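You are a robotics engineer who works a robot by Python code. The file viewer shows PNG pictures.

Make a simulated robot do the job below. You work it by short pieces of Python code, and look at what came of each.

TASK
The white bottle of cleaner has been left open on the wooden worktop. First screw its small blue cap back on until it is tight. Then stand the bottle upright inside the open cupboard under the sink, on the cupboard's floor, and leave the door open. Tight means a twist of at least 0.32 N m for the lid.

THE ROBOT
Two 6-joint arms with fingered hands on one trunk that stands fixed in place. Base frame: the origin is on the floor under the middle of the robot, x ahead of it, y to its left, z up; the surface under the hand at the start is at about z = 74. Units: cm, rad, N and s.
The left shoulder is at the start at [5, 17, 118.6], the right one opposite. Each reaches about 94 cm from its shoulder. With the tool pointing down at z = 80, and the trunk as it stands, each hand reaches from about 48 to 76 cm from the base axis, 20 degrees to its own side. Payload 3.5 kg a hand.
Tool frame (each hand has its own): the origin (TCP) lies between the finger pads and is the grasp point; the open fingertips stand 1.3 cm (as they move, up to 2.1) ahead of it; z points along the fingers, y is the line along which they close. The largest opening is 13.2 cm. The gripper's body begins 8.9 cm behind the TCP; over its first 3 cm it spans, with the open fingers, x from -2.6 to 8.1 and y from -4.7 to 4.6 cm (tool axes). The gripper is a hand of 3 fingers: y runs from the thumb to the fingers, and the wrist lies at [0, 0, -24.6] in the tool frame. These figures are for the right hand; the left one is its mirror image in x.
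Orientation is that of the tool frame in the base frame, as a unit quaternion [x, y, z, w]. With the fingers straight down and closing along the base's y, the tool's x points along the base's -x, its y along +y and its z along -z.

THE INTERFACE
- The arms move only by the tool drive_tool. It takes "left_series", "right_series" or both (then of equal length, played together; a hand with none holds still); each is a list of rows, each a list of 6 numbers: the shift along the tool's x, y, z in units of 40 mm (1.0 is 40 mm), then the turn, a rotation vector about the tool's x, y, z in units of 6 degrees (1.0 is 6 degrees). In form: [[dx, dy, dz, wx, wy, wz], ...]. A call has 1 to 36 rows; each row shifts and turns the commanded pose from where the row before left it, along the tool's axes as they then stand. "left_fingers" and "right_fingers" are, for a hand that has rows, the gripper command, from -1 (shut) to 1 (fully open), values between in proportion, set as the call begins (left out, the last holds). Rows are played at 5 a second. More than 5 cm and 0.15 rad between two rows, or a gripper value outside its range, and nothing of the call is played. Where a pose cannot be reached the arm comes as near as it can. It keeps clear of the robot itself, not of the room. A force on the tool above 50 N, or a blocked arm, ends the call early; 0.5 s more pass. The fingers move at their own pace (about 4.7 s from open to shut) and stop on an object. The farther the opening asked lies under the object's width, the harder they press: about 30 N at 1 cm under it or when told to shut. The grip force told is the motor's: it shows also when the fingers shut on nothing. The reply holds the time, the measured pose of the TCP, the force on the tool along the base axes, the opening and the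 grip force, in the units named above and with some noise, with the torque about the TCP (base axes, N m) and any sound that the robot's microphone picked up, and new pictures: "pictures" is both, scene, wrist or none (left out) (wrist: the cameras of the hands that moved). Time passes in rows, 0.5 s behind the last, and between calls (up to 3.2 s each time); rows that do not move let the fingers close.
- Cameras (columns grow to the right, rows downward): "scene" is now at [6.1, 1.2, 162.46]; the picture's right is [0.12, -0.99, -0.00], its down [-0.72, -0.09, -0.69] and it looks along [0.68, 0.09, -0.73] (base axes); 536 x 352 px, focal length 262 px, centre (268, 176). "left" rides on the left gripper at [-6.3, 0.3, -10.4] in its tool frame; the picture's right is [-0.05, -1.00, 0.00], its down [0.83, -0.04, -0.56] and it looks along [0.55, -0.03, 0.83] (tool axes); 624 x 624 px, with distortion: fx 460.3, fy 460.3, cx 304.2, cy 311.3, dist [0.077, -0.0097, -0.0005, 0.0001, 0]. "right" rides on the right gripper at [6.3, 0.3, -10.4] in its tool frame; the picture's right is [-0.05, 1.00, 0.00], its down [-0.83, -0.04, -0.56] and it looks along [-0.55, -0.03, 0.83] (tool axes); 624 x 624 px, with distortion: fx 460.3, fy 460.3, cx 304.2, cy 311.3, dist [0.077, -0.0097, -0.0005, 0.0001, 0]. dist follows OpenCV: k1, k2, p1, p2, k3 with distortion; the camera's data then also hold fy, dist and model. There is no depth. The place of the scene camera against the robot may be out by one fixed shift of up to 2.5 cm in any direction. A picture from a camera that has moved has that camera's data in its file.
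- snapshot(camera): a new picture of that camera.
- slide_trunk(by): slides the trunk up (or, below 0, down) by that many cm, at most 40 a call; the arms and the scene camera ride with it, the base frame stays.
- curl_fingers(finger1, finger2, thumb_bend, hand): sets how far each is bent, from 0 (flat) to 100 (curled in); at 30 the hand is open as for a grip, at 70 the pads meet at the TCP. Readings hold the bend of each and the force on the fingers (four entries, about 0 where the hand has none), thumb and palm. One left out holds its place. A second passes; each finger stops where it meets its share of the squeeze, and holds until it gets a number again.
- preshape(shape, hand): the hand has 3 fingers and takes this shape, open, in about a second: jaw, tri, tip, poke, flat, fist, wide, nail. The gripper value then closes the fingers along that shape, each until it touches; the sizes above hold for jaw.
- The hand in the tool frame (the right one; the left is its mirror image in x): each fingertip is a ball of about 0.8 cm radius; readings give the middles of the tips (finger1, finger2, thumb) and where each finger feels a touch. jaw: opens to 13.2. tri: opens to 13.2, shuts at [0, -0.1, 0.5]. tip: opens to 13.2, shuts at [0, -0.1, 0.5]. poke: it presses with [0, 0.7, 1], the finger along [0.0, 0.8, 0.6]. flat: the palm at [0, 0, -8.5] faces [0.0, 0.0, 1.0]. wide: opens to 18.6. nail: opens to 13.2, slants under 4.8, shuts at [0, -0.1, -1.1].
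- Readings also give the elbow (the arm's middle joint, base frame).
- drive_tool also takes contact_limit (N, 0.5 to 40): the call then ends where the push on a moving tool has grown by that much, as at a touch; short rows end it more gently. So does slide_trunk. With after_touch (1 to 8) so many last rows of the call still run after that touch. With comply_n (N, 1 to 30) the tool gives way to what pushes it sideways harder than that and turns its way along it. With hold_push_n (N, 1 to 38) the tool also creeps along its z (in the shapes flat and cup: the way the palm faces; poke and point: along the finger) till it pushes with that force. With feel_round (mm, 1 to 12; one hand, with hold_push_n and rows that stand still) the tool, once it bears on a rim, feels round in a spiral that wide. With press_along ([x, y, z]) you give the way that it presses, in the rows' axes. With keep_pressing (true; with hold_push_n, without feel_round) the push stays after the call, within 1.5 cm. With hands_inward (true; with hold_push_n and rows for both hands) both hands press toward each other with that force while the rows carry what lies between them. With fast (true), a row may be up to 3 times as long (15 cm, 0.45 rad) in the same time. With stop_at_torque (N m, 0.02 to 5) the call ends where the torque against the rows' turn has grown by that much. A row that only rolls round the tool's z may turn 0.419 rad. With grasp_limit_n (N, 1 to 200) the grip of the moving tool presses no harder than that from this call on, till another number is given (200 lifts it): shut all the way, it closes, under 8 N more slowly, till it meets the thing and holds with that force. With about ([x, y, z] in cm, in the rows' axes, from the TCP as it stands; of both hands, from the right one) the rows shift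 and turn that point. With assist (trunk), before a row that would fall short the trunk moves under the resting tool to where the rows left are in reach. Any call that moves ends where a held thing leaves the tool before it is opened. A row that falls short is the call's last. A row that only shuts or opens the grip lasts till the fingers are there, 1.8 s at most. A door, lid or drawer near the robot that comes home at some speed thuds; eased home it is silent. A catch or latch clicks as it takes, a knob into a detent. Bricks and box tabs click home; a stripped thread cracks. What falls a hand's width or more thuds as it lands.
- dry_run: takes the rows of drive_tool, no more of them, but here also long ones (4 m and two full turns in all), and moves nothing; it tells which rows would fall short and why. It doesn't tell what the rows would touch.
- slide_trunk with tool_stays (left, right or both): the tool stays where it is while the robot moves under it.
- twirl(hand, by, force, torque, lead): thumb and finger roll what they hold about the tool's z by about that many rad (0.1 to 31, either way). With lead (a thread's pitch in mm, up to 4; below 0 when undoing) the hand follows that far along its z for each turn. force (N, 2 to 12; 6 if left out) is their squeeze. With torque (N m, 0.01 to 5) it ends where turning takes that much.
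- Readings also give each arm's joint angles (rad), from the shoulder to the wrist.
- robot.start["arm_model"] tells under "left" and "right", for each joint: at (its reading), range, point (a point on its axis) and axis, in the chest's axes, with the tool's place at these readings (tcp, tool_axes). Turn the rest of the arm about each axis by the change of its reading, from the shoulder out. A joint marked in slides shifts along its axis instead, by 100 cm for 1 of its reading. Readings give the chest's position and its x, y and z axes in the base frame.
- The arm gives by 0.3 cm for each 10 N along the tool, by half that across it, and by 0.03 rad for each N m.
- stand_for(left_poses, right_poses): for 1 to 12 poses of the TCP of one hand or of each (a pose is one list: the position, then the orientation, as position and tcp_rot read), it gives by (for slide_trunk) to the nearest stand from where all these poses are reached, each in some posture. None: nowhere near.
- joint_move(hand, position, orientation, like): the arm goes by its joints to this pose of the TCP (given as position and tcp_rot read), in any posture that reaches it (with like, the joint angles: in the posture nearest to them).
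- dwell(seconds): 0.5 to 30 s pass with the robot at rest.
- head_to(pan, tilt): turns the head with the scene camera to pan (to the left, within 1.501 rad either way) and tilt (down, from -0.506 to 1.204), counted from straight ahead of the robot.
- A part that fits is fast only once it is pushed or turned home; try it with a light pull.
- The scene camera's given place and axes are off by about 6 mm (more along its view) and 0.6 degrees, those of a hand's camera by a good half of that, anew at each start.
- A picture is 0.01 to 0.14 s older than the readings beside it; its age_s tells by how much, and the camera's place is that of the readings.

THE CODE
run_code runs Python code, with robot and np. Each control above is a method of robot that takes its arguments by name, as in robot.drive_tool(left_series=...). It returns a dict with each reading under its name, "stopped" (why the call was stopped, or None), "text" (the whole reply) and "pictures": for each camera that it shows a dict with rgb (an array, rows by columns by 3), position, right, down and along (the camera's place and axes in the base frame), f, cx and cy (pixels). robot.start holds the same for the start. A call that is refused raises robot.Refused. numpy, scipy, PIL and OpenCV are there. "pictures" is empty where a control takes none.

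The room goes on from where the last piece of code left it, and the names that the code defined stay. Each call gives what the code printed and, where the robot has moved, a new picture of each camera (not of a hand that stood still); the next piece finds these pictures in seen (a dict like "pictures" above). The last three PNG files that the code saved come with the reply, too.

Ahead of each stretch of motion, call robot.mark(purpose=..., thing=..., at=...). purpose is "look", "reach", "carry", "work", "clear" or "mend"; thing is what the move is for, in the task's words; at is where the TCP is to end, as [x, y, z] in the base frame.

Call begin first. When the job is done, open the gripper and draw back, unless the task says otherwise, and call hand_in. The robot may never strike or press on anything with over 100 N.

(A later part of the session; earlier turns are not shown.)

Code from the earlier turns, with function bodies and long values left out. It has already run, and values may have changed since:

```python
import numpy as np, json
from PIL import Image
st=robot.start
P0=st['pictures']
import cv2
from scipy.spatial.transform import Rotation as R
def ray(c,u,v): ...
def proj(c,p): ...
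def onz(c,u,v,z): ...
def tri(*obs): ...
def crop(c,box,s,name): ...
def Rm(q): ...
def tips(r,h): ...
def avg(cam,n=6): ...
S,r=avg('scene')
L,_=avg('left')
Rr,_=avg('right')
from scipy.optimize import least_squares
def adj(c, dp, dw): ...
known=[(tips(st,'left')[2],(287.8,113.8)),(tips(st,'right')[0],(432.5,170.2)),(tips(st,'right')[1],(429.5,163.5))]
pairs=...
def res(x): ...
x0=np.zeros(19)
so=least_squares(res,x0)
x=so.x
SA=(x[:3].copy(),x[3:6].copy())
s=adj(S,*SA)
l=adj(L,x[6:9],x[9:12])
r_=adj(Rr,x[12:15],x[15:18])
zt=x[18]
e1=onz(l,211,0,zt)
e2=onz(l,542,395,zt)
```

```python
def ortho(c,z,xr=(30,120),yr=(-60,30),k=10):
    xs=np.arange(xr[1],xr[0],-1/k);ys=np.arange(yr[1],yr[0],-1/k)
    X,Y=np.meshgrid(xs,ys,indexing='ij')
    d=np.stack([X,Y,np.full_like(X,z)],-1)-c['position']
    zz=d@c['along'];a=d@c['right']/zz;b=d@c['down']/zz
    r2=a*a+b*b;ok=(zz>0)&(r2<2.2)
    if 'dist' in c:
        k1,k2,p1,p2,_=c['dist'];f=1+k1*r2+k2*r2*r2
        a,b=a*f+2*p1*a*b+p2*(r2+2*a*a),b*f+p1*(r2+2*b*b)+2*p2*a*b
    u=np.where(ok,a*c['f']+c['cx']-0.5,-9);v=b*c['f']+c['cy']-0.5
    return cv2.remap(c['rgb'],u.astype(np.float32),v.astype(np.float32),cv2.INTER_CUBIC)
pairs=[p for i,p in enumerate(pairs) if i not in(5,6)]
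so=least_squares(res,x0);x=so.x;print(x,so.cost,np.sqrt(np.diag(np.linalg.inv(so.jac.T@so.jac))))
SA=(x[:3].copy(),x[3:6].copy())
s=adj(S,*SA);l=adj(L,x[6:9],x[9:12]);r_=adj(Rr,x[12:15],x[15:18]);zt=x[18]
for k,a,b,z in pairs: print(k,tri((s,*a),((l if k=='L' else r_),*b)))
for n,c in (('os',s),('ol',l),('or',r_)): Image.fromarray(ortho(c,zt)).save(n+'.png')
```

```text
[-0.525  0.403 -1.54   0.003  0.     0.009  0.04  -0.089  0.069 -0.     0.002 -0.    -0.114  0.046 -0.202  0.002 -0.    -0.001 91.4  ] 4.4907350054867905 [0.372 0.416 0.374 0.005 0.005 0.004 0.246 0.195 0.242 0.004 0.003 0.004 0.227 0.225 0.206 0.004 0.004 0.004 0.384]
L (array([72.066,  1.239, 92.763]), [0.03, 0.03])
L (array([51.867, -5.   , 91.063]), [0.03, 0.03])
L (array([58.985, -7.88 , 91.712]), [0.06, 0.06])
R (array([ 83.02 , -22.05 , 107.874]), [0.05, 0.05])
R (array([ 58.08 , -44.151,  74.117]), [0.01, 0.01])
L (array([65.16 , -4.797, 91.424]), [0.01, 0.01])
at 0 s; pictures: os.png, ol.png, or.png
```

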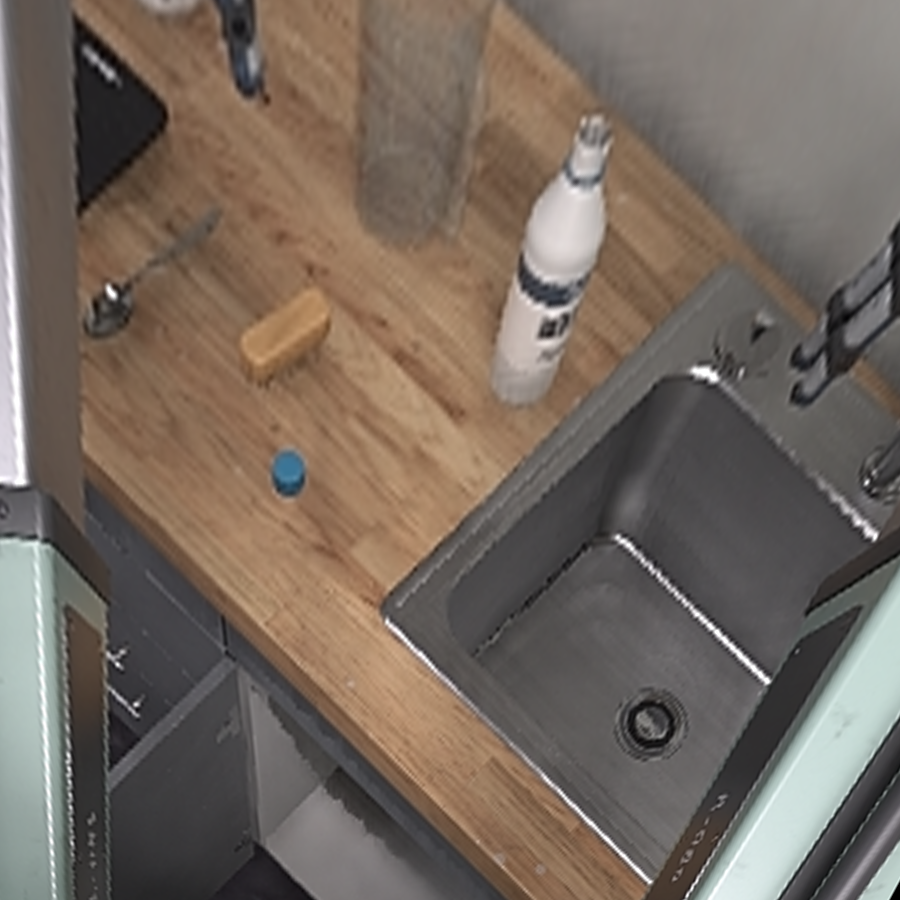

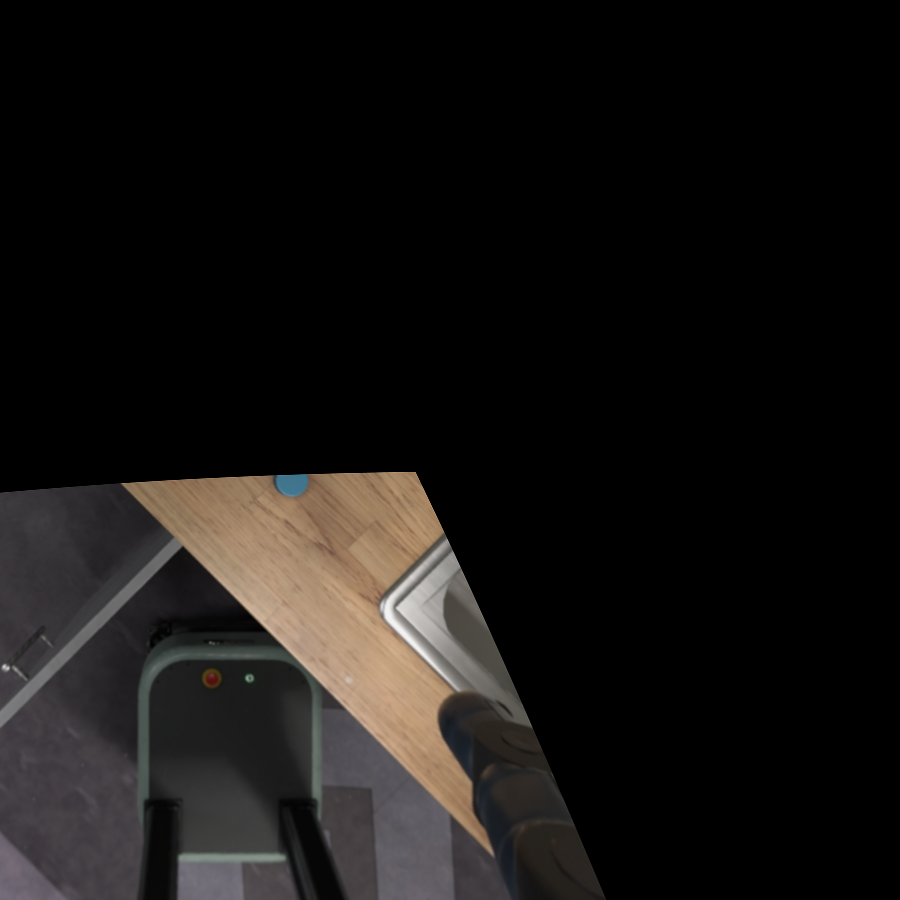

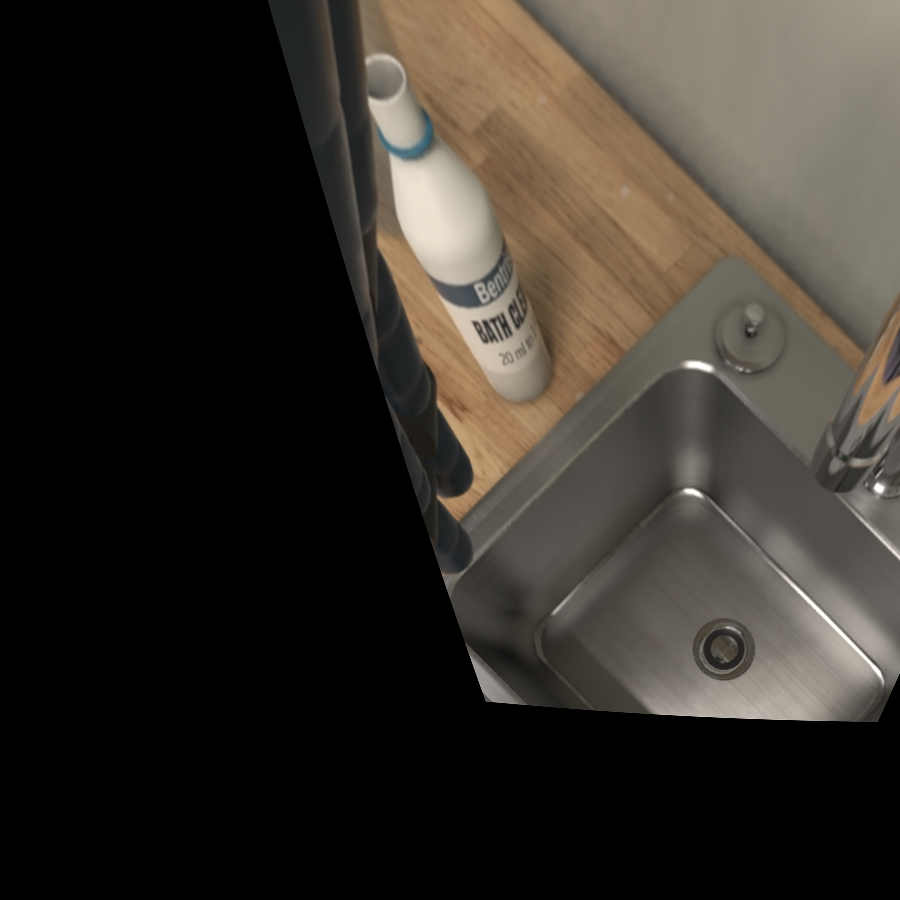

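```python
zt=91.0
e1=onz(l,211,0,zt);e2=onz(l,542,395,zt);print('edge',e1,e2,np.degrees(np.arctan2(*(e1-e2)[1::-1])))
U=np.array([1,1,0])/2**.5;N=np.array([1,-1,0])/2**.5
def un(p):return np.array([p@U,p@N,p[2]])
def xy(u,n,z):return u*U+n*N+np.array([0,0,z])
print(un(e1),un(e2))
print('edge scene',un(onz(s,180.3,110,zt)),un(onz(s,416,341,zt)),un(onz(s,356,280.5,zt)))
print('back',un(onz(r_,160,413,zt)),un(onz(r_,520,624,zt)))
for n,uv in dict(brush=(293,155),jug=(323,131),spoon=(250,144),tub=(272,100)).items():print(n,onz(s,*uv,zt))
zs=(68,70,72,74,76)
print('door hinge top', [un(onz(s,271.5,218,z)) for z in zs])
print('door mid top', [un(onz(s,224,249,z)) for z in zs])
print('door free top', [un(onz(l,107,285,z)) for z in zs])
print('door near top', [un(onz(l,293,103,z)) for z in zs])
print('closed door top', [un(onz(s,358,305.3,z)) for z in zs])
zs=(8,10,12,14,16,18)
print('floor left', [un(onz(s,275,272.5,z)) for z in zs])
print('floor right', [un(onz(s,330.5,342.5,z)) for z in zs])
print('floor left deep', [un(onz(s,303,250,z)) for z in zs])
print('tap base',onz(r_,100,318,zt+.5),un(onz(r_,100,318,zt+.5)))
print('tap end',[un(onz(r_,160,318,z)) for z in (105,108,110,112,114)])
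print('tap end',[(onz(r_,160,318,z)) for z in (105,108,110,112,114)])
print('tap up',[un(onz(r_,70,520,z)) for z in (110,112,114,116,118,120)])
print('base front',[onz(l,330,207,z) for z in (10,20,25,30)],[onz(l,330,232,z) for z in (20,25,30,35)])
print('base sides',[(onz(l,243,290,z),onz(l,420,290,z)) for z in (10,20,25,30)])
crop(S,(330,0,536,210),5,'a.png')
```

```text
edge [71.716 18.043 91.   ] [ 34.252 -19.473  91.   ] 45.03928953113541
[63.469 37.953 91.   ] [10.45  37.989 91.   ]
edge scene [119.467  37.937  91.   ] [-4.674 37.867 91.   ] [12.803 38.238 91.   ]
back [ 20.385 100.249  91.   ] [ 89.785 101.17   91.   ]
brush [84.407  1.286 91.   ]
jug [101.701 -11.038  91.   ]
spoon [89.332 19.513 91.   ]
tub [125.318  14.103  91.   ]
door hinge top [array([54.722, 43.111, 68.   ]), array([53.654, 42.243, 70.   ]), array([52.585, 41.376, 72.   ]), array([51.517, 40.508, 74.   ]), array([50.448, 39.641, 76.   ])]
door mid top [array([54.975, 19.65 , 68.   ]), array([53.9  , 19.287, 70.   ]), array([52.826, 18.925, 72.   ]), array([51.752, 18.562, 74.   ]), array([50.678, 18.2  , 76.   ])]
door free top [array([52.073, -5.575, 68.   ]), array([52.294, -4.061, 70.   ]), array([52.514, -2.548, 72.   ]), array([52.735, -1.035, 74.   ]), array([52.956,  0.479, 76.   ])]
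door near top [array([51.983, 34.863, 68.   ]), array([52.207, 35.124, 70.   ]), array([52.43 , 35.384, 72.   ]), array([52.654, 35.644, 74.   ]), array([52.877, 35.904, 76.   ])]
closed door top [array([ 9.637, 43.793, 68.   ]), array([ 9.539, 42.911, 70.   ]), array([ 9.441, 42.029, 72.   ]), array([ 9.342, 41.147, 74.   ]), array([ 9.244, 40.264, 76.   ])]
floor left [array([55.066, 46.302,  8.   ]), array([54.412, 45.734, 10.   ]), array([53.758, 45.165, 12.   ]), array([53.104, 44.596, 14.   ]), array([52.451, 44.027, 16.   ]), array([51.797, 43.458, 18.   ])]
floor right [array([ 9.956, 45.336,  8.   ]), array([ 9.892, 44.78 , 10.   ]), array([ 9.828, 44.224, 12.   ]), array([ 9.764, 43.667, 14.   ]), array([ 9.701, 43.111, 16.   ]), array([ 9.637, 42.555, 18.   ])]
floor left deep [array([55.308, 69.51 ,  8.   ]), array([54.651, 68.637, 10.   ]), array([53.994, 67.765, 12.   ]), array([53.337, 66.892, 14.   ]), array([52.68, 66.02, 16.  ]), array([52.023, 65.148, 18.   ])]
tap base [ 72.036 -59.015  91.5  ] [ 9.207 92.667 91.5  ]
tap end [array([ 10.905,  78.664, 105.   ]), array([ 10.366,  76.378, 108.   ]), array([ 10.007,  74.854, 110.   ]), array([  9.648,  73.331, 112.   ]), array([  9.289,  71.807, 114.   ])]
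tap end [array([ 63.334, -47.913, 105.   ]), array([ 61.337, -46.677, 108.   ]), array([ 60.006, -45.854, 110.   ]), array([ 58.675, -45.03 , 112.   ]), array([ 57.344, -44.207, 114.   ])]
tap up [array([ 14.349,  91.835, 110.   ]), array([ 13.501,  88.396, 112.   ]), array([ 12.652,  84.956, 114.   ]), array([ 11.803,  81.517, 116.   ]), array([ 10.954,  78.077, 118.   ]), array([ 10.105,  74.638, 120.   ])]
base front [array([25.975,  1.604, 10.   ]), array([29.767,  2.393, 20.   ]), array([31.663,  2.787, 25.   ]), array([33.559,  3.181, 30.   ])] [array([22.974,  1.804, 20.   ]), array([25.172,  2.225, 25.   ]), array([27.37 ,  2.646, 30.   ]), array([29.568,  3.066, 35.   ])]
base sides [(array([-2.146, 26.231, 10.   ]), array([  0.755, -28.409,  10.   ])), (array([ 3.941, 25.01 , 20.   ]), array([  6.606, -25.171,  20.   ])), (array([ 6.984, 24.399, 25.   ]), array([  9.531, -23.551,  25.   ])), (array([10.028, 23.789, 30.   ]), array([ 12.456, -21.932,  30.   ]))]
at 0 s; pictures: a.png
```

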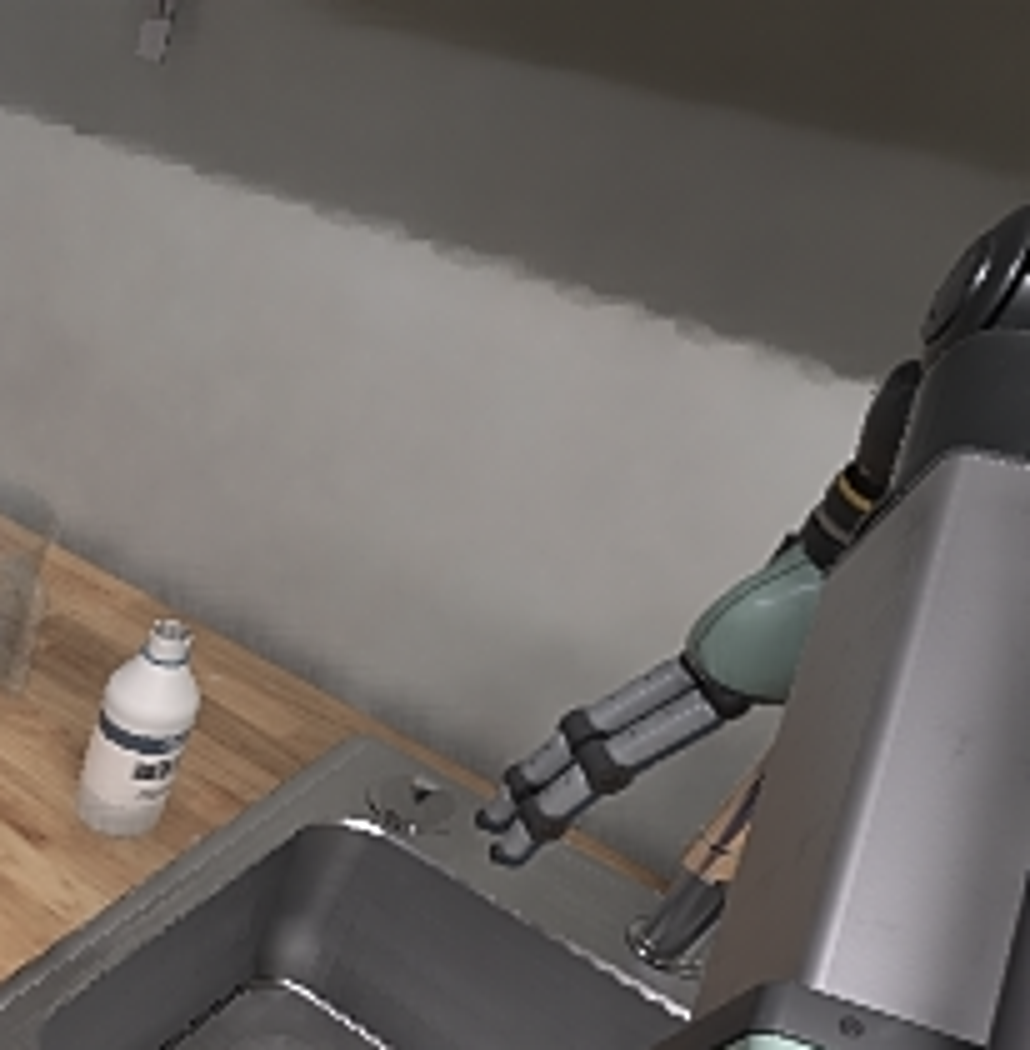

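```python
AM=st['arm_model']
def fk(h,q,cz=118.55):
    m=AM[h];p=np.array(m['tcp'],float);M=np.array(m['tool_axes'],float).T
    M=R.from_matrix(M).as_matrix()
    for i in range(6,-1,-1):
        a=np.array(m['axis'][i],float)
        if np.linalg.norm(a)<.5: continue
        a/=np.linalg.norm(a);d=q[i]-m['at'][i]
        if m['slides'][i]: p=p+a*100*d
        else:
            Q=R.from_rotvec(a*d).as_matrix();o=np.array(m['point'][i]);p=o+Q@(p-o);M=Q@M
    return p+[0,0,cz],M
IDX=[0,1,3,4,5,6]
def ik(h,p,M,q0,cz=118.55):
    def f(v):
        q=np.zeros(7);q[IDX]=v;a,B=fk(h,q,cz)
        return np.r_[(a-p),30*R.from_matrix(B@M.T).as_rotvec(),1e-3*(v-np.array(q0)[IDX])]
    q=np.zeros(7);q[IDX]=least_squares(f,np.array(q0)[IDX]).x;return q
def side(yaw,tilt):
    y,t=np.radians([yaw,tilt]);z=np.array([np.cos(y)*np.cos(t),np.sin(y)*np.cos(t),-np.sin(t)])
    Y=np.array([np.sin(y),-np.cos(y),0]);return np.stack([np.cross(Y,z),Y,z],1)
def down(ang): return R.from_euler('z',ang,degrees=True).as_matrix()@np.diag([-1.,1,-1])
def ryaw(p): return np.degrees(np.arctan2(p[1]+17,p[0]-5))
def pose(r,h): return np.array(r[h+'_position'],float),Rm(r[h+'_tcp_rot'])
def rows(p0,poses):
    out=[];p,M=p0
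    for q,B in poses:
        out.append(np.r_[M.T@(np.array(q)-p)/4,R.from_matrix(M.T@B).as_rotvec()/np.radians(6)].tolist());p,M=np.array(q),B
    return out
def mx(rw):
    a=np.array(rw);return np.linalg.norm(a[:,:3],axis=1).max()*4,np.linalg.norm(a[:,3:],axis=1).max()*np.radians(6)
def pl(p,M): return list(map(float,p))+R.from_matrix(M).as_quat().tolist()
def ss(t): t=np.clip(t,0,1);return t*t*(3-2*t)
def trap(t,a=0.2):
    t=np.clip(t,0,1);v=1/(1-a)
    return np.where(t<a,v*t*t/(2*a),np.where(t>1-a,1-v*(1-t)**2/(2*a),v*(t-a/2)))
TILT=6
B0=np.array([83.0,-22.1,98.2]);W=np.array([68,-1.5,98.2])
qg=[0,1.2,0,.1,0,.3,1.57]
for p in (B0,B0-[11,-.7,-1.2],W): print(ik('right',p,side(ryaw(p),TILT),qg))
for p,yw,cz in [(xy(35,58,23.2),-10,60),(xy(35,58,23.2),0,60),(xy(35,58,20),-10,58),(xy(41,42,27),10,60),(xy(42,30,35),20,68),(xy(42,30,35),28,68),(xy(42,30,30),20,62),(xy(42,30,100),20,118.55),(xy(54,30,100),25,118.55)]:
    print(p,yw,cz,ik('right',p,side(yw,TILT),qg,cz),robot.stand_for(right_poses=[pl(p,side(yw,TILT))])['text'])
ql=st['left_joint angles']
for p,a in [((72.1,1.2,92),60),((72.1,1.2,100),60),((68,-1.5,108),58),((68,-1.5,116),58)]: print(ik('left',np.array(p),down(a),ql))
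print('thing on floor',onz(l,75,520,0),onz(l,75,520,45),onz(l,75,520,75))
```

```text
[ 0.066  1.25   0.     0.146 -0.003  0.216  1.574]
[ 0.066  1.199  0.     0.038 -0.003  0.267  1.574]
[-0.24   1.155  0.     0.022 -0.003  0.311  1.574]
[ 65.761 -16.263  23.2  ] -10 60 [-0.135  0.823  0.     0.084  0.49   0.698  1.217] by: None
[ 65.761 -16.263  23.2  ] 0 60 [-0.02   0.814  0.     0.079  0.032  0.653  1.548] by: None
[ 65.761 -16.263  20.   ] -10 58 [-0.135  0.806  0.     0.093  0.481  0.714  1.229] by: None
[58.69  -0.707 27.   ] 10 60 [-0.386  0.808  0.     0.022  0.336  0.683  1.329] by: None
[50.912  8.485 35.   ] 20 68 [-0.64   0.753  0.    -0.002  0.43   0.756  1.281] by: None
[50.912  8.485 35.   ] 28 68 [-0.521  0.743  0.    -0.006  0.049  0.723  1.538] by: None
[50.912  8.485 30.   ] 20 62 [-0.64   0.77   0.    -0.009  0.437  0.741  1.27 ] by: None
[ 50.912   8.485 100.   ] 20 118.55 [-0.64   1.059  0.    -0.092  0.651  0.491  1.011] by: None
[ 59.397  16.971 100.   ] 25 118.55 [-0.632  1.189  0.     0.01   0.627  0.336  0.992] by: 0.0
[-0.232  1.542  0.     0.27  -0.    -1.542  2.85 ]
[-0.232  1.658  0.     0.272 -0.    -1.658  2.85 ]
[-0.286  1.781  0.     0.252 -0.    -1.781  2.869]
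[-0.286  1.894  0.     0.273 -0.    -1.894  2.869]
thing on floor [-140.458  108.789    0.   ] [-68.169  75.677  45.   ] [-19.976  53.602  75.   ]
at 0 s; pictures: scene
```

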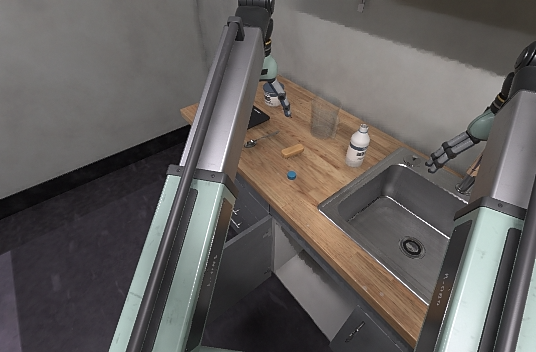

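```python
for tl in (6,20,35,50):
    print(tl,[(z,robot.stand_for(right_poses=[pl(xy(35,58,z),side(0,tl))])['text']) for z in (70,50,40,30,23)])
r0=pose(st,'right')
for tl in (6,30):
    try:
        d=robot.dry_run(right_series=rows(r0,[(xy(35,58,23.2),side(0,tl))]));print(d)
    except Exception as e: print(e)
```

```text
6 [(70, 'by: -20.0'), (50, 'by: -40.0'), (40, 'by: -50.0'), (30, 'by: -60.0'), (23, 'by: None')]
20 [(70, 'by: -10.0'), (50, 'by: -30.0'), (40, 'by: -40.0'), (30, 'by: -50.0'), (23, 'by: -60.0')]
35 [(70, 'by: -10.0'), (50, 'by: -30.0'), (40, 'by: -40.0'), (30, 'by: -50.0'), (23, 'by: -50.0')]
50 [(70, 'by: 0.0'), (50, 'by: -20.0'), (40, 'by: -30.0'), (30, 'by: -40.0'), (23, 'by: -50.0')]
{'stopped': None, 'text': "right hand would fall short: row 1 (row 1: the arm would meet the robot's body; short by 48.6 cm and 1.571 rad; the last pose is in reach with the trunk moved by -65.0 cm; with assist the robot looks for a place from which the rows are in reach)\nright fingertips at the last pose, as now bent (base frame): [[66.3, -23.6, 24.5], [66.0, -23.6, 22.1], [66.1, -8.7, 23.3]]", 'right hand would fall short': "row 1 (row 1: the arm would meet the robot's body; short by 48.6 cm and 1.571 rad; the last pose is in reach with the trunk moved by -65.0 cm; with assist the robot looks for a place from which the rows are in reach)", 'right fingertips at the last pose, as now bent (base frame)': [[66.3, -23.6, 24.5], [66.0, -23.6, 22.1], [66.1, -8.7, 23.3]], 'pictures': {}}
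{'stopped': None, 'text': "right hand would fall short: row 1 (row 1: the arm would meet the robot's body; short by 43.4 cm and 1.396 rad; the last pose is in reach with the trunk moved by -50.0 cm; with assist the robot looks for a place from which the rows are in reach)\nright fingertips at the last pose, as now bent (base frame): [[66.7, -23.6, 24.2], [65.5, -23.6, 22.1], [66.0, -8.7, 23.2]]", 'right hand would fall short': "row 1 (row 1: the arm would meet the robot's body; short by 43.4 cm and 1.396 rad; the last pose is in reach with the trunk moved by -50.0 cm; with assist the robot looks for a place from which the rows are in reach)", 'right fingertips at the last pose, as now bent (base frame)': [[66.7, -23.6, 24.2], [65.5, -23.6, 22.1], [66.0, -8.7, 23.2]], 'pictures': {}}
at 0 s; pictures: scene
```

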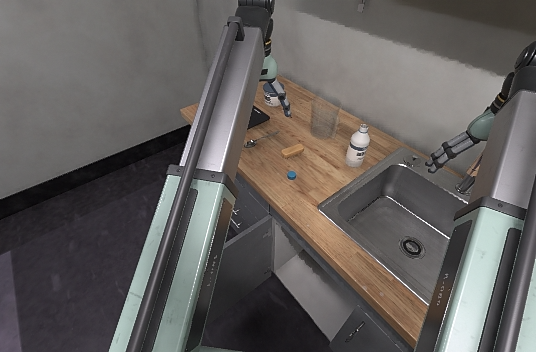

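```python
import re
def probe(p,M):
    t=robot.dry_run(right_series=rows(r0,[(p,M)]))['text']
    m=re.search(r'trunk moved by (-?[\d.]+)',t)
    return m.group(1) if m else ('no' if 'short' in t else 'ok')
for tl in (6,15):
  for (u,n,yw) in [(35,58,0),(38,58,-5),(42,42,15),(44,32,25)]:
    print(tl,u,n,[(z,probe(xy(u,n,z),side(yw,tl))) for z in (32,29,26,24,22,20,18,16)])
for z in (90,88,86,85,84,83,82,80):
    p=xy(35,58,z);print(z,ik('right',p,side(0,6),qg),robot.stand_for(right_poses=[pl(p,side(0,6))])['text'])
```

```text
6 35 58 [(32, '-55.0'), (29, '-60.0'), (26, '-60.0'), (24, '-65.0'), (22, '-65.0'), (20, 'no'), (18, 'no'), (16, 'no')]
6 38 58 [(32, '-55.0'), (29, '-60.0'), (26, '-60.0'), (24, '-65.0'), (22, '-65.0'), (20, '-65.0'), (18, 'no'), (16, 'no')]
6 42 42 [(32, 'no'), (29, 'no'), (26, 'no'), (24, 'no'), (22, 'no'), (20, 'no'), (18, 'no'), (16, 'no')]
6 44 32 [(32, 'no'), (29, 'no'), (26, 'no'), (24, 'no'), (22, 'no'), (20, 'no'), (18, 'no'), (16, 'no')]
15 35 58 [(32, '-50.0'), (29, '-55.0'), (26, '-55.0'), (24, '-60.0'), (22, '-60.0'), (20, '-65.0'), (18, '-65.0'), (16, '-65.0')]
15 38 58 [(32, '-50.0'), (29, '-55.0'), (26, '-55.0'), (24, '-60.0'), (22, '-60.0'), (20, '-65.0'), (18, '-65.0'), (16, '-65.0')]
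15 42 42 [(32, 'no'), (29, 'no'), (26, 'no'), (24, 'no'), (22, 'no'), (20, 'no'), (18, 'no'), (16, 'no')]
15 44 32 [(32, 'no'), (29, 'no'), (26, 'no'), (24, 'no'), (22, 'no'), (20, 'no'), (18, 'no'), (16, 'no')]
90 [-0.019  0.948  0.     0.027  0.039  0.518  1.539] by: 0.0
88 [-0.019  0.913  0.     0.039  0.037  0.553  1.542] by: 0.0
86 [-0.019  0.879  0.     0.051  0.035  0.587  1.544] by: 0.0
85 [-0.019  0.863  0.     0.058  0.034  0.603  1.545] by: -60.0
84 [-0.019  0.847  0.     0.064  0.034  0.619  1.546] by: -10.0
83 [-0.019  0.832  0.     0.071  0.033  0.634  1.547] by: -10.0
82 [-0.019  0.817  0.     0.078  0.032  0.649  1.548] by: -10.0
80 [-0.02   0.789  0.     0.092  0.031  0.677  1.549] by: -10.0
at 0 s; pictures: scene
```

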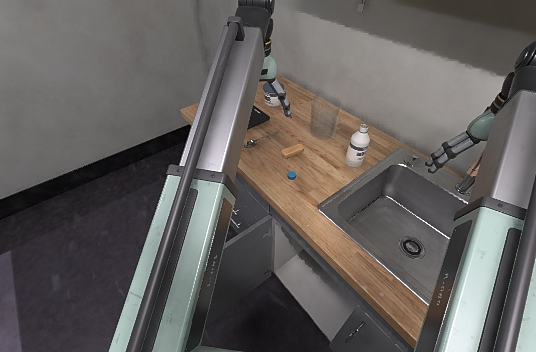

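```python
def okq(h,q):
    p,M=fk(h,np.array(q,float))
    return robot.stand_for(**{h+'_poses':[pl(p,M)]})['text']=='by: 0.0'
for j1 in (0.1,0,-0.1,-0.2,-0.3,-0.4,-0.5,-0.6,-0.7,-0.8,-0.9,-1.0,-1.1):
    print(j1,''.join('#' if okq('right',[j1,j2,0,0.015,0.3,0.6,1.3]) else '.' for j2 in np.arange(0.8,1.61,0.05)))
print(np.arange(0.8,1.61,0.05))
```

```text
0.1 ..###############
0 ..###############
-0.1 ..###############
-0.2 ...##############
-0.3 ...##############
-0.4 ....#############
-0.5 ....#############
-0.6 .....############
-0.7 ......##########.
-0.8 .......########..
-0.9 ........########.
-1.0 .........######..
-1.1 .........####....
[0.8  0.85 0.9  0.95 1.   1.05 1.1  1.15 1.2  1.25 1.3  1.35 1.4  1.45 1.5  1.55 1.6 ]
at 0 s; pictures: scene
```

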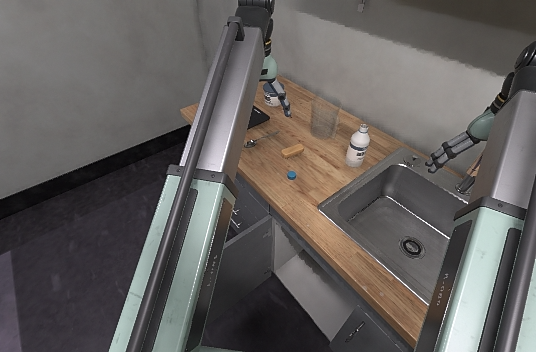

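```python
CAP=np.array([72.1,1.2,92.0])
B0=np.array([83.0,-22.1,97.6]);MB=side(ryaw(B0),TILT)
PRE=B0-MB[:,2]*10.5
q0=np.array(st['right_joint angles']);q1=ik('right',PRE,MB,qg);print(q1)
off=r0[0]-fk('right',q0)[0];print(off)
n=36;posesR=[]
tap=np.array([xy(9.6,73,z) for z in np.arange(110,124,1.)])
for i in range(1,n+1):
    t=i/n;q=q0.copy()
    f=lambda a,b,k=.25:float(trap((t-a)/(b-a),k))
    q[3]=q0[3]+(0.02-q0[3])*f(0,.42,.3)+(q1[3]-0.02)*f(.6,1,.4)
    q[0]+=(q1[0]-q0[0])*f(.04,.62,.35)
    q[1]+=(q1[1]-q0[1])*f(.12,1)
    q[6]+=(q1[6]-q0[6])*f(.05,1,.12)
    tl0=q0[1]+q0[5];tl1=q1[1]+q1[5]
    q[5]=tl0+(tl1-tl0)*f(.12,.97,.2)-q[1]
    q[4]=q1[4]*t
    p,M=fk('right',q);p=p+off*(1-t);posesR.append((p,M))
    pts=p+np.array([[0,-7.5,.4],[0,-7,-4],[1.2,7.4,.5],[-1.2,7.4,.5],[8,0,-10]])@M.T
    dt=np.linalg.norm(pts[:,None]-tap[None],axis=2).min()
    if i%2==0 or i<6:print(i,p,q[IDX],'tap',round(dt,1),'minz',pts[:,2].min().round(1),'bottle',np.linalg.norm(pts[:,:2]-B0[:2],axis=1).min().round(1))
l0=pose(st,'left');LA=62
HOV=CAP+[0,0,7.5]
posesL=[(l0[0]+(HOV-l0[0])*np.array([ss(i/n/.8),ss(i/n/.8),ss(i/n)]),down(LA*ss(i/n/.9))) for i in range(1,n+1)]
rR=rows(r0,posesR);rL=rows(l0,posesL);print(mx(rR),mx(rL))
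print(robot.dry_run(right_series=rR,left_series=rL)['text'])
```

```text
[ 0.066  1.189  0.     0.046 -0.003  0.277  1.574]
[-0.085 -0.136 -0.273]
1 [ 54.31  -38.87  117.355] [ 0.415  1.983  0.169 -0.    -1.983 -1.986] tap 4.2 minz 116.9 bottle 29.0
2 [ 53.928 -38.666 117.173] [ 0.414  1.983  0.165 -0.    -1.983 -1.985] tap 4.6 minz 116.7 bottle 29.3
3 [ 53.349 -38.193 116.865] [ 0.411  1.983  0.157 -0.    -1.983 -1.965] tap 5.2 minz 116.4 bottle 29.6
4 [ 52.575 -37.443 116.431] [ 0.403  1.983  0.146 -0.    -1.983 -1.916] tap 6.3 minz 115.9 bottle 29.9
5 [ 51.695 -36.472 115.836] [ 0.393  1.982  0.132 -0.    -1.98  -1.838] tap 7.7 minz 115.3 bottle 30.1
6 [ 51.117 -35.462 115.029] [ 0.378  1.977  0.118 -0.    -1.963 -1.732] tap 9.1 minz 114.5 bottle 29.8
8 [ 50.968 -33.342 112.905] [ 0.339  1.954  0.089 -0.001 -1.888 -1.495] tap 11.4 minz 112.4 bottle 28.4
10 [ 51.993 -31.074 110.331] [ 0.289  1.915  0.061 -0.001 -1.757 -1.259] tap 13.0 minz 109.6 bottle 26.0
12 [ 53.884 -28.93  107.681] [ 0.237  1.859  0.035 -0.001 -1.582 -1.022] tap 14.7 minz 106.2 bottle 23.2
14 [ 56.641 -26.81  105.438] [ 0.186  1.792  0.022 -0.001 -1.395 -0.786] tap 16.9 minz 103.0 bottle 19.9
16 [ 60.041 -24.631 103.821] [ 0.136  1.725  0.02  -0.001 -1.209 -0.549] tap 19.4 minz 100.3 bottle 16.4
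18 [ 63.104 -22.836 102.524] [ 0.099  1.658  0.02  -0.001 -1.022 -0.313] tap 22.4 minz 98.0 bottle 13.6
20 [ 65.644 -21.65  101.493] [ 0.076  1.591  0.02  -0.001 -0.836 -0.076] tap 25.5 minz 96.1 bottle 11.7
22 [ 67.672 -21.207 100.715] [ 0.066  1.525  0.02  -0.002 -0.649  0.16 ] tap 25.6 minz 94.8 bottle 10.2
24 [ 69.337 -21.293 100.156] [ 0.066  1.458  0.022 -0.002 -0.463  0.397] tap 24.7 minz 94.1 bottle 9.5
26 [ 70.713 -21.369  99.754] [ 0.066  1.391  0.025 -0.002 -0.276  0.634] tap 23.9 minz 94.1 bottle 9.6
28 [ 71.763 -21.421  99.448] [ 0.066  1.324  0.031 -0.002 -0.089  0.87 ] tap 23.5 minz 94.7 bottle 10.2
30 [ 72.383 -21.444  99.389] [ 0.066  1.265  0.037 -0.002  0.082  1.107] tap 23.3 minz 96.0 bottle 11.0
32 [ 72.608 -21.443  99.26 ] [ 0.066  1.223  0.042 -0.002  0.201  1.343] tap 23.4 minz 97.5 bottle 11.8
34 [ 72.611 -21.431  98.985] [ 0.066  1.198  0.045 -0.002  0.264  1.516] tap 23.5 minz 98.2 bottle 12.2
36 [ 72.58  -21.419  98.698] [ 0.066  1.189  0.046 -0.003  0.277  1.574] tap 23.7 minz 97.5 bottle 12.3
(np.float64(2.1792279812162434), np.float64(0.1324789886909352)) (np.float64(1.110771016162345), np.float64(0.050064325954742785))
every row is in reach
left fingertips at the last pose, as now bent (base frame): [[66.1, 5.7, 99.1], [65.0, 3.6, 99.1], [78.7, -2.4, 99.2]]
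right fingertips at the last pose, as now bent (base frame): [[72.8, -28.8, 100.1], [72.5, -28.8, 97.7], [73.5, -13.9, 98.9]]
at 0 s; pictures: scene
```

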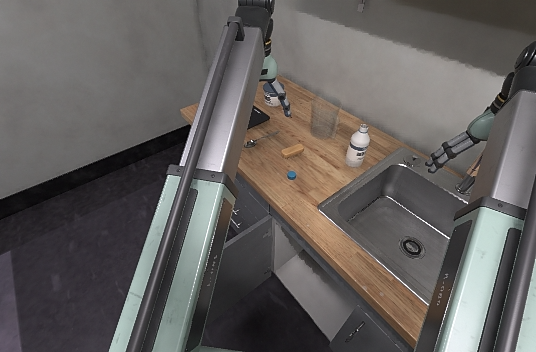

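```python
posesR=[];mz=999;mt=999
for i in range(1,n+1):
    t=i/n;q=q0.copy()
    f=lambda a,b,k=.25:float(trap((t-a)/(b-a),k))
    q[3]=q0[3]+(0.02-q0[3])*f(0,.42,.3)+(q1[3]-0.02)*f(.6,1,.4)
    q[0]+=(q1[0]-q0[0])*f(.04,.62,.35)
    q[1]+=(q1[1]-q0[1])*f(.2,1,.2)
    q[6]+=(q1[6]-q0[6])*f(.05,.98,.12)
    q[5]=tl0+(tl1-tl0)*f(.14,.97,.2)-q[1]
    q[4]=q1[4]*t
    p,M=fk('right',q);p=p+off*(1-t);posesR.append((p,M))
    pts=p+np.array([[0,-7.5,.4],[0,-7,-4],[1.2,7.4,.5],[-1.2,7.4,.5],[8,0,-10]])@M.T
    mz=min(mz,pts[:,2].min())
print(mz,[round(p[2],1) for p,_ in posesR])
rR=rows(r0,posesR);print(mx(rR))
d=robot.dry_run(right_series=rR,left_series=rL)['text'];print(d)
def g(w): return w/13.2*2-1
if mz>96 and 'every row' in d:
    robot.mark(purpose='reach',thing='white bottle of cleaner and its small blue cap',at=PRE.tolist())
    r=robot.drive_tool(right_series=rR,left_series=rL,left_fingers=g(6),right_fingers=g(10.5))
    print(r['text'])
```

```text
95.94775683889036 [np.float64(117.4), np.float64(117.2), np.float64(116.9), np.float64(116.4), np.float64(115.9), np.float64(115.3), np.float64(114.8), np.float64(114.1), np.float64(113.3), np.float64(112.2), np.float64(111.1), np.float64(109.9), np.float64(108.7), np.float64(107.6), np.float64(106.6), np.float64(105.8), np.float64(105.1), np.float64(104.4), np.float64(103.8), np.float64(103.3), np.float64(102.9), np.float64(102.5), np.float64(102.1), np.float64(101.8), np.float64(101.6), np.float64(101.4), np.float64(101.2), np.float64(101.0), np.float64(100.9), np.float64(100.6), np.float64(100.2), np.float64(99.8), np.float64(99.5), np.float64(99.1), np.float64(98.8), np.float64(98.7)]
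(np.float64(2.2833509075824585), np.float64(0.1353960231760448))
every row is in reach
left fingertips at the last pose, as now bent (base frame): [[66.1, 5.7, 99.1], [65.0, 3.6, 99.1], [78.7, -2.4, 99.2]]
right fingertips at the last pose, as now bent (base frame): [[72.8, -28.8, 100.0], [72.5, -28.8, 97.6], [73.5, -13.9, 98.8]]
at 0 s; pictures: scene
```

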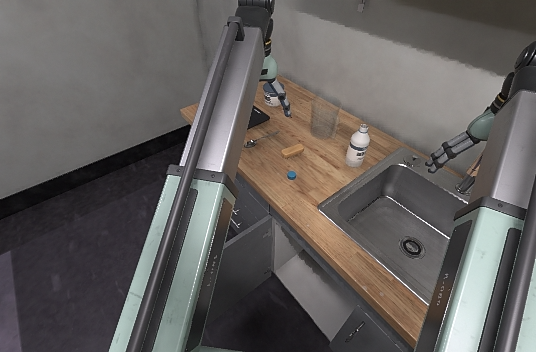

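```python
robot.mark(purpose='reach',thing='white bottle of cleaner and its small blue cap',at=PRE.tolist())
r=robot.drive_tool(right_series=rR,left_series=rL,left_fingers=g(6),right_fingers=g(10.5))
print(r['text'])
```

```text
t: 8.2
left_position: [72.05, 1.07, 99.66]
left_tcp_rot: [-0.513, 0.858, 0.002, -0.002]
left_force: [0.8, 0.7, -0.8]
left_torque: [0.01, 0.01, 0.02]
left_grip_width: 5.96
left_grip_force: 0.0
left_shape: jaw
left_bend: [52.0, 52.0, 52.0]
left_finger forces: [0.1, 0.0, 0.1, 0.0, 0.1, 0.0]
left_fingertips: [[-1.21, 3.67, 0.45], [1.18, 3.73, 0.49], [-0.05, -3.9, 0.43]]
left_joint angles: [-0.232, 1.655, 0.0, 0.272, 0.0, -1.658, 2.88]
left_elbow: [62.54, 3.37, 123.52]
right_position: [72.65, -21.38, 98.88]
right_tcp_rot: [0.743, -0.023, 0.668, 0.021]
right_force: [0.9, -1.0, -0.2]
right_torque: [-0.02, 0.0, 0.0]
right_grip_width: 10.39
right_grip_force: 0.0
right_shape: jaw
right_bend: [38.0, 38.0, 39.0]
right_finger forces: [0.0, 0.0, 0.1, 0.0, 0.1, 0.0]
right_fingertips: [[1.14, 6.04, 0.48], [-1.18, 6.05, 0.52], [0.02, -6.22, 0.5]]
right_joint angles: [0.065, 1.194, 0.0, 0.045, -0.005, 0.271, 1.576]
right_elbow: [38.97, -19.06, 104.98]
left joints allow a turn about the tool's z of: [5.76, 0.0]
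right joints allow a turn about the tool's z of: [1.396, -4.538]
trunk travel left (down, up): [-67.1, 3.9]
chest position: [0.03, -0.01, 118.55]
chest axes: [[1.0, 0.0, -0.0003], [0.0, 1.0, 0.0002], [0.0003, -0.0002, 1.0]]
head pan, tilt: [0.124, 0.812]
at 8 s; pictures: scene, right, left
```

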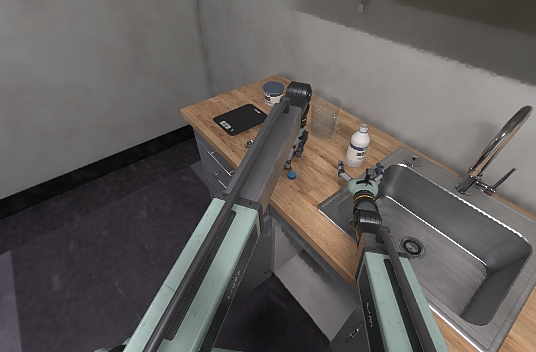

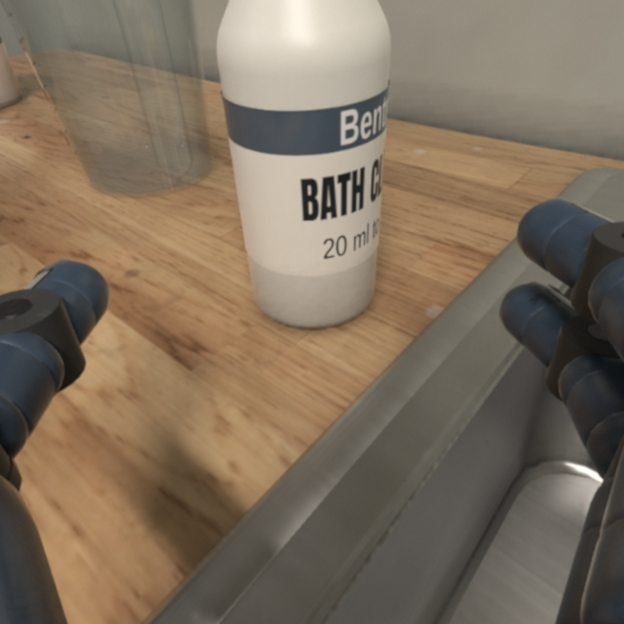

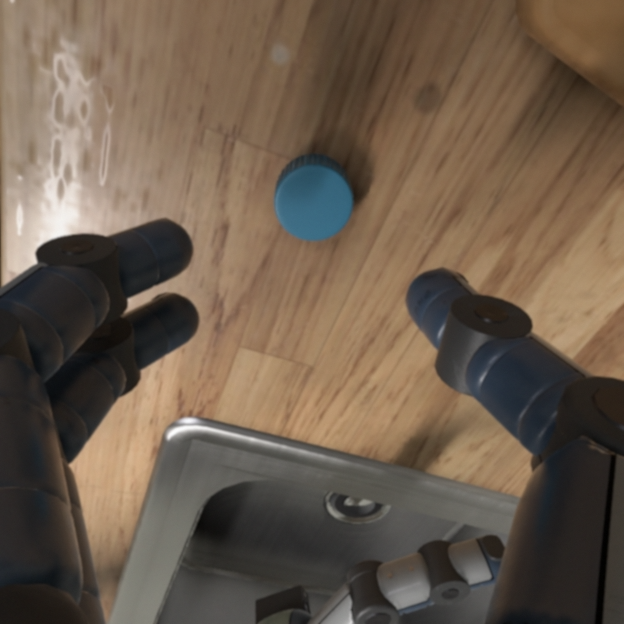

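```python
r1=r
L1,_=avg('left');R1,_=avg('right');S1,_=avg('scene')
for c in (L1,R1):print(c['position'],c['right'],c['down'],c['along'])
print('L tips',proj(L1,tips(r1,'left')));print('R tips',proj(R1,tips(r1,'right')))
print('plank a',tri((L,495,116),(L1,239.5,347.5)),tri((L,541,79),(L1,313,366)), tri((L,393,39.5),(L1,206,129)))
print('cap',tri((L,446.5,9),(L1,314,203)),tri((s,291.6,174),(L1,314,203)))
print('spots',tri((Rr,424,372),(R1,434,312)),tri((Rr,433,537.3),(R1,420,151.5)))
crop(L1,(264,140,364,250),9,'a.png')
crop(L1,(100,200,500,380),3.5,'b.png')
crop(S1,(220,60,536,300),4.5,'c.png')
```

```text
[ 74.73   6.79 110.07] [ 0.904 -0.427 -0.005] [-0.353 -0.754  0.553] [-0.24  -0.499 -0.833]
[ 63.01 -21.05 106.17] [-0.069 -0.996 -0.052] [-0.636  0.084 -0.767] [ 0.769 -0.02  -0.639]
L tips [[164.611 235.714]
 [172.838 313.06 ]
 [449.969 288.708]]
R tips [[546.695 228.645]
 [525.74  306.057]
 [ 75.941 289.823]]
plank a (array([65.225, -4.869, 91.281]), [0.23, 0.23]) (array([68.059, -7.571, 91.332]), [0.29, 0.29]) (array([70.187,  4.988, 93.784]), [0.02, 0.02])
cap (array([72.189,  1.28 , 93.352]), [0.28, 0.28]) (array([72.195,  1.059, 92.744]), [0.23, 0.23])
spots (array([ 80.626, -27.905,  91.204]), [0.35, 0.35]) (array([ 93.459, -28.831,  97.621]), [3.59, 3.59])
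at 8 s; pictures: a.png, b.png, c.png
```

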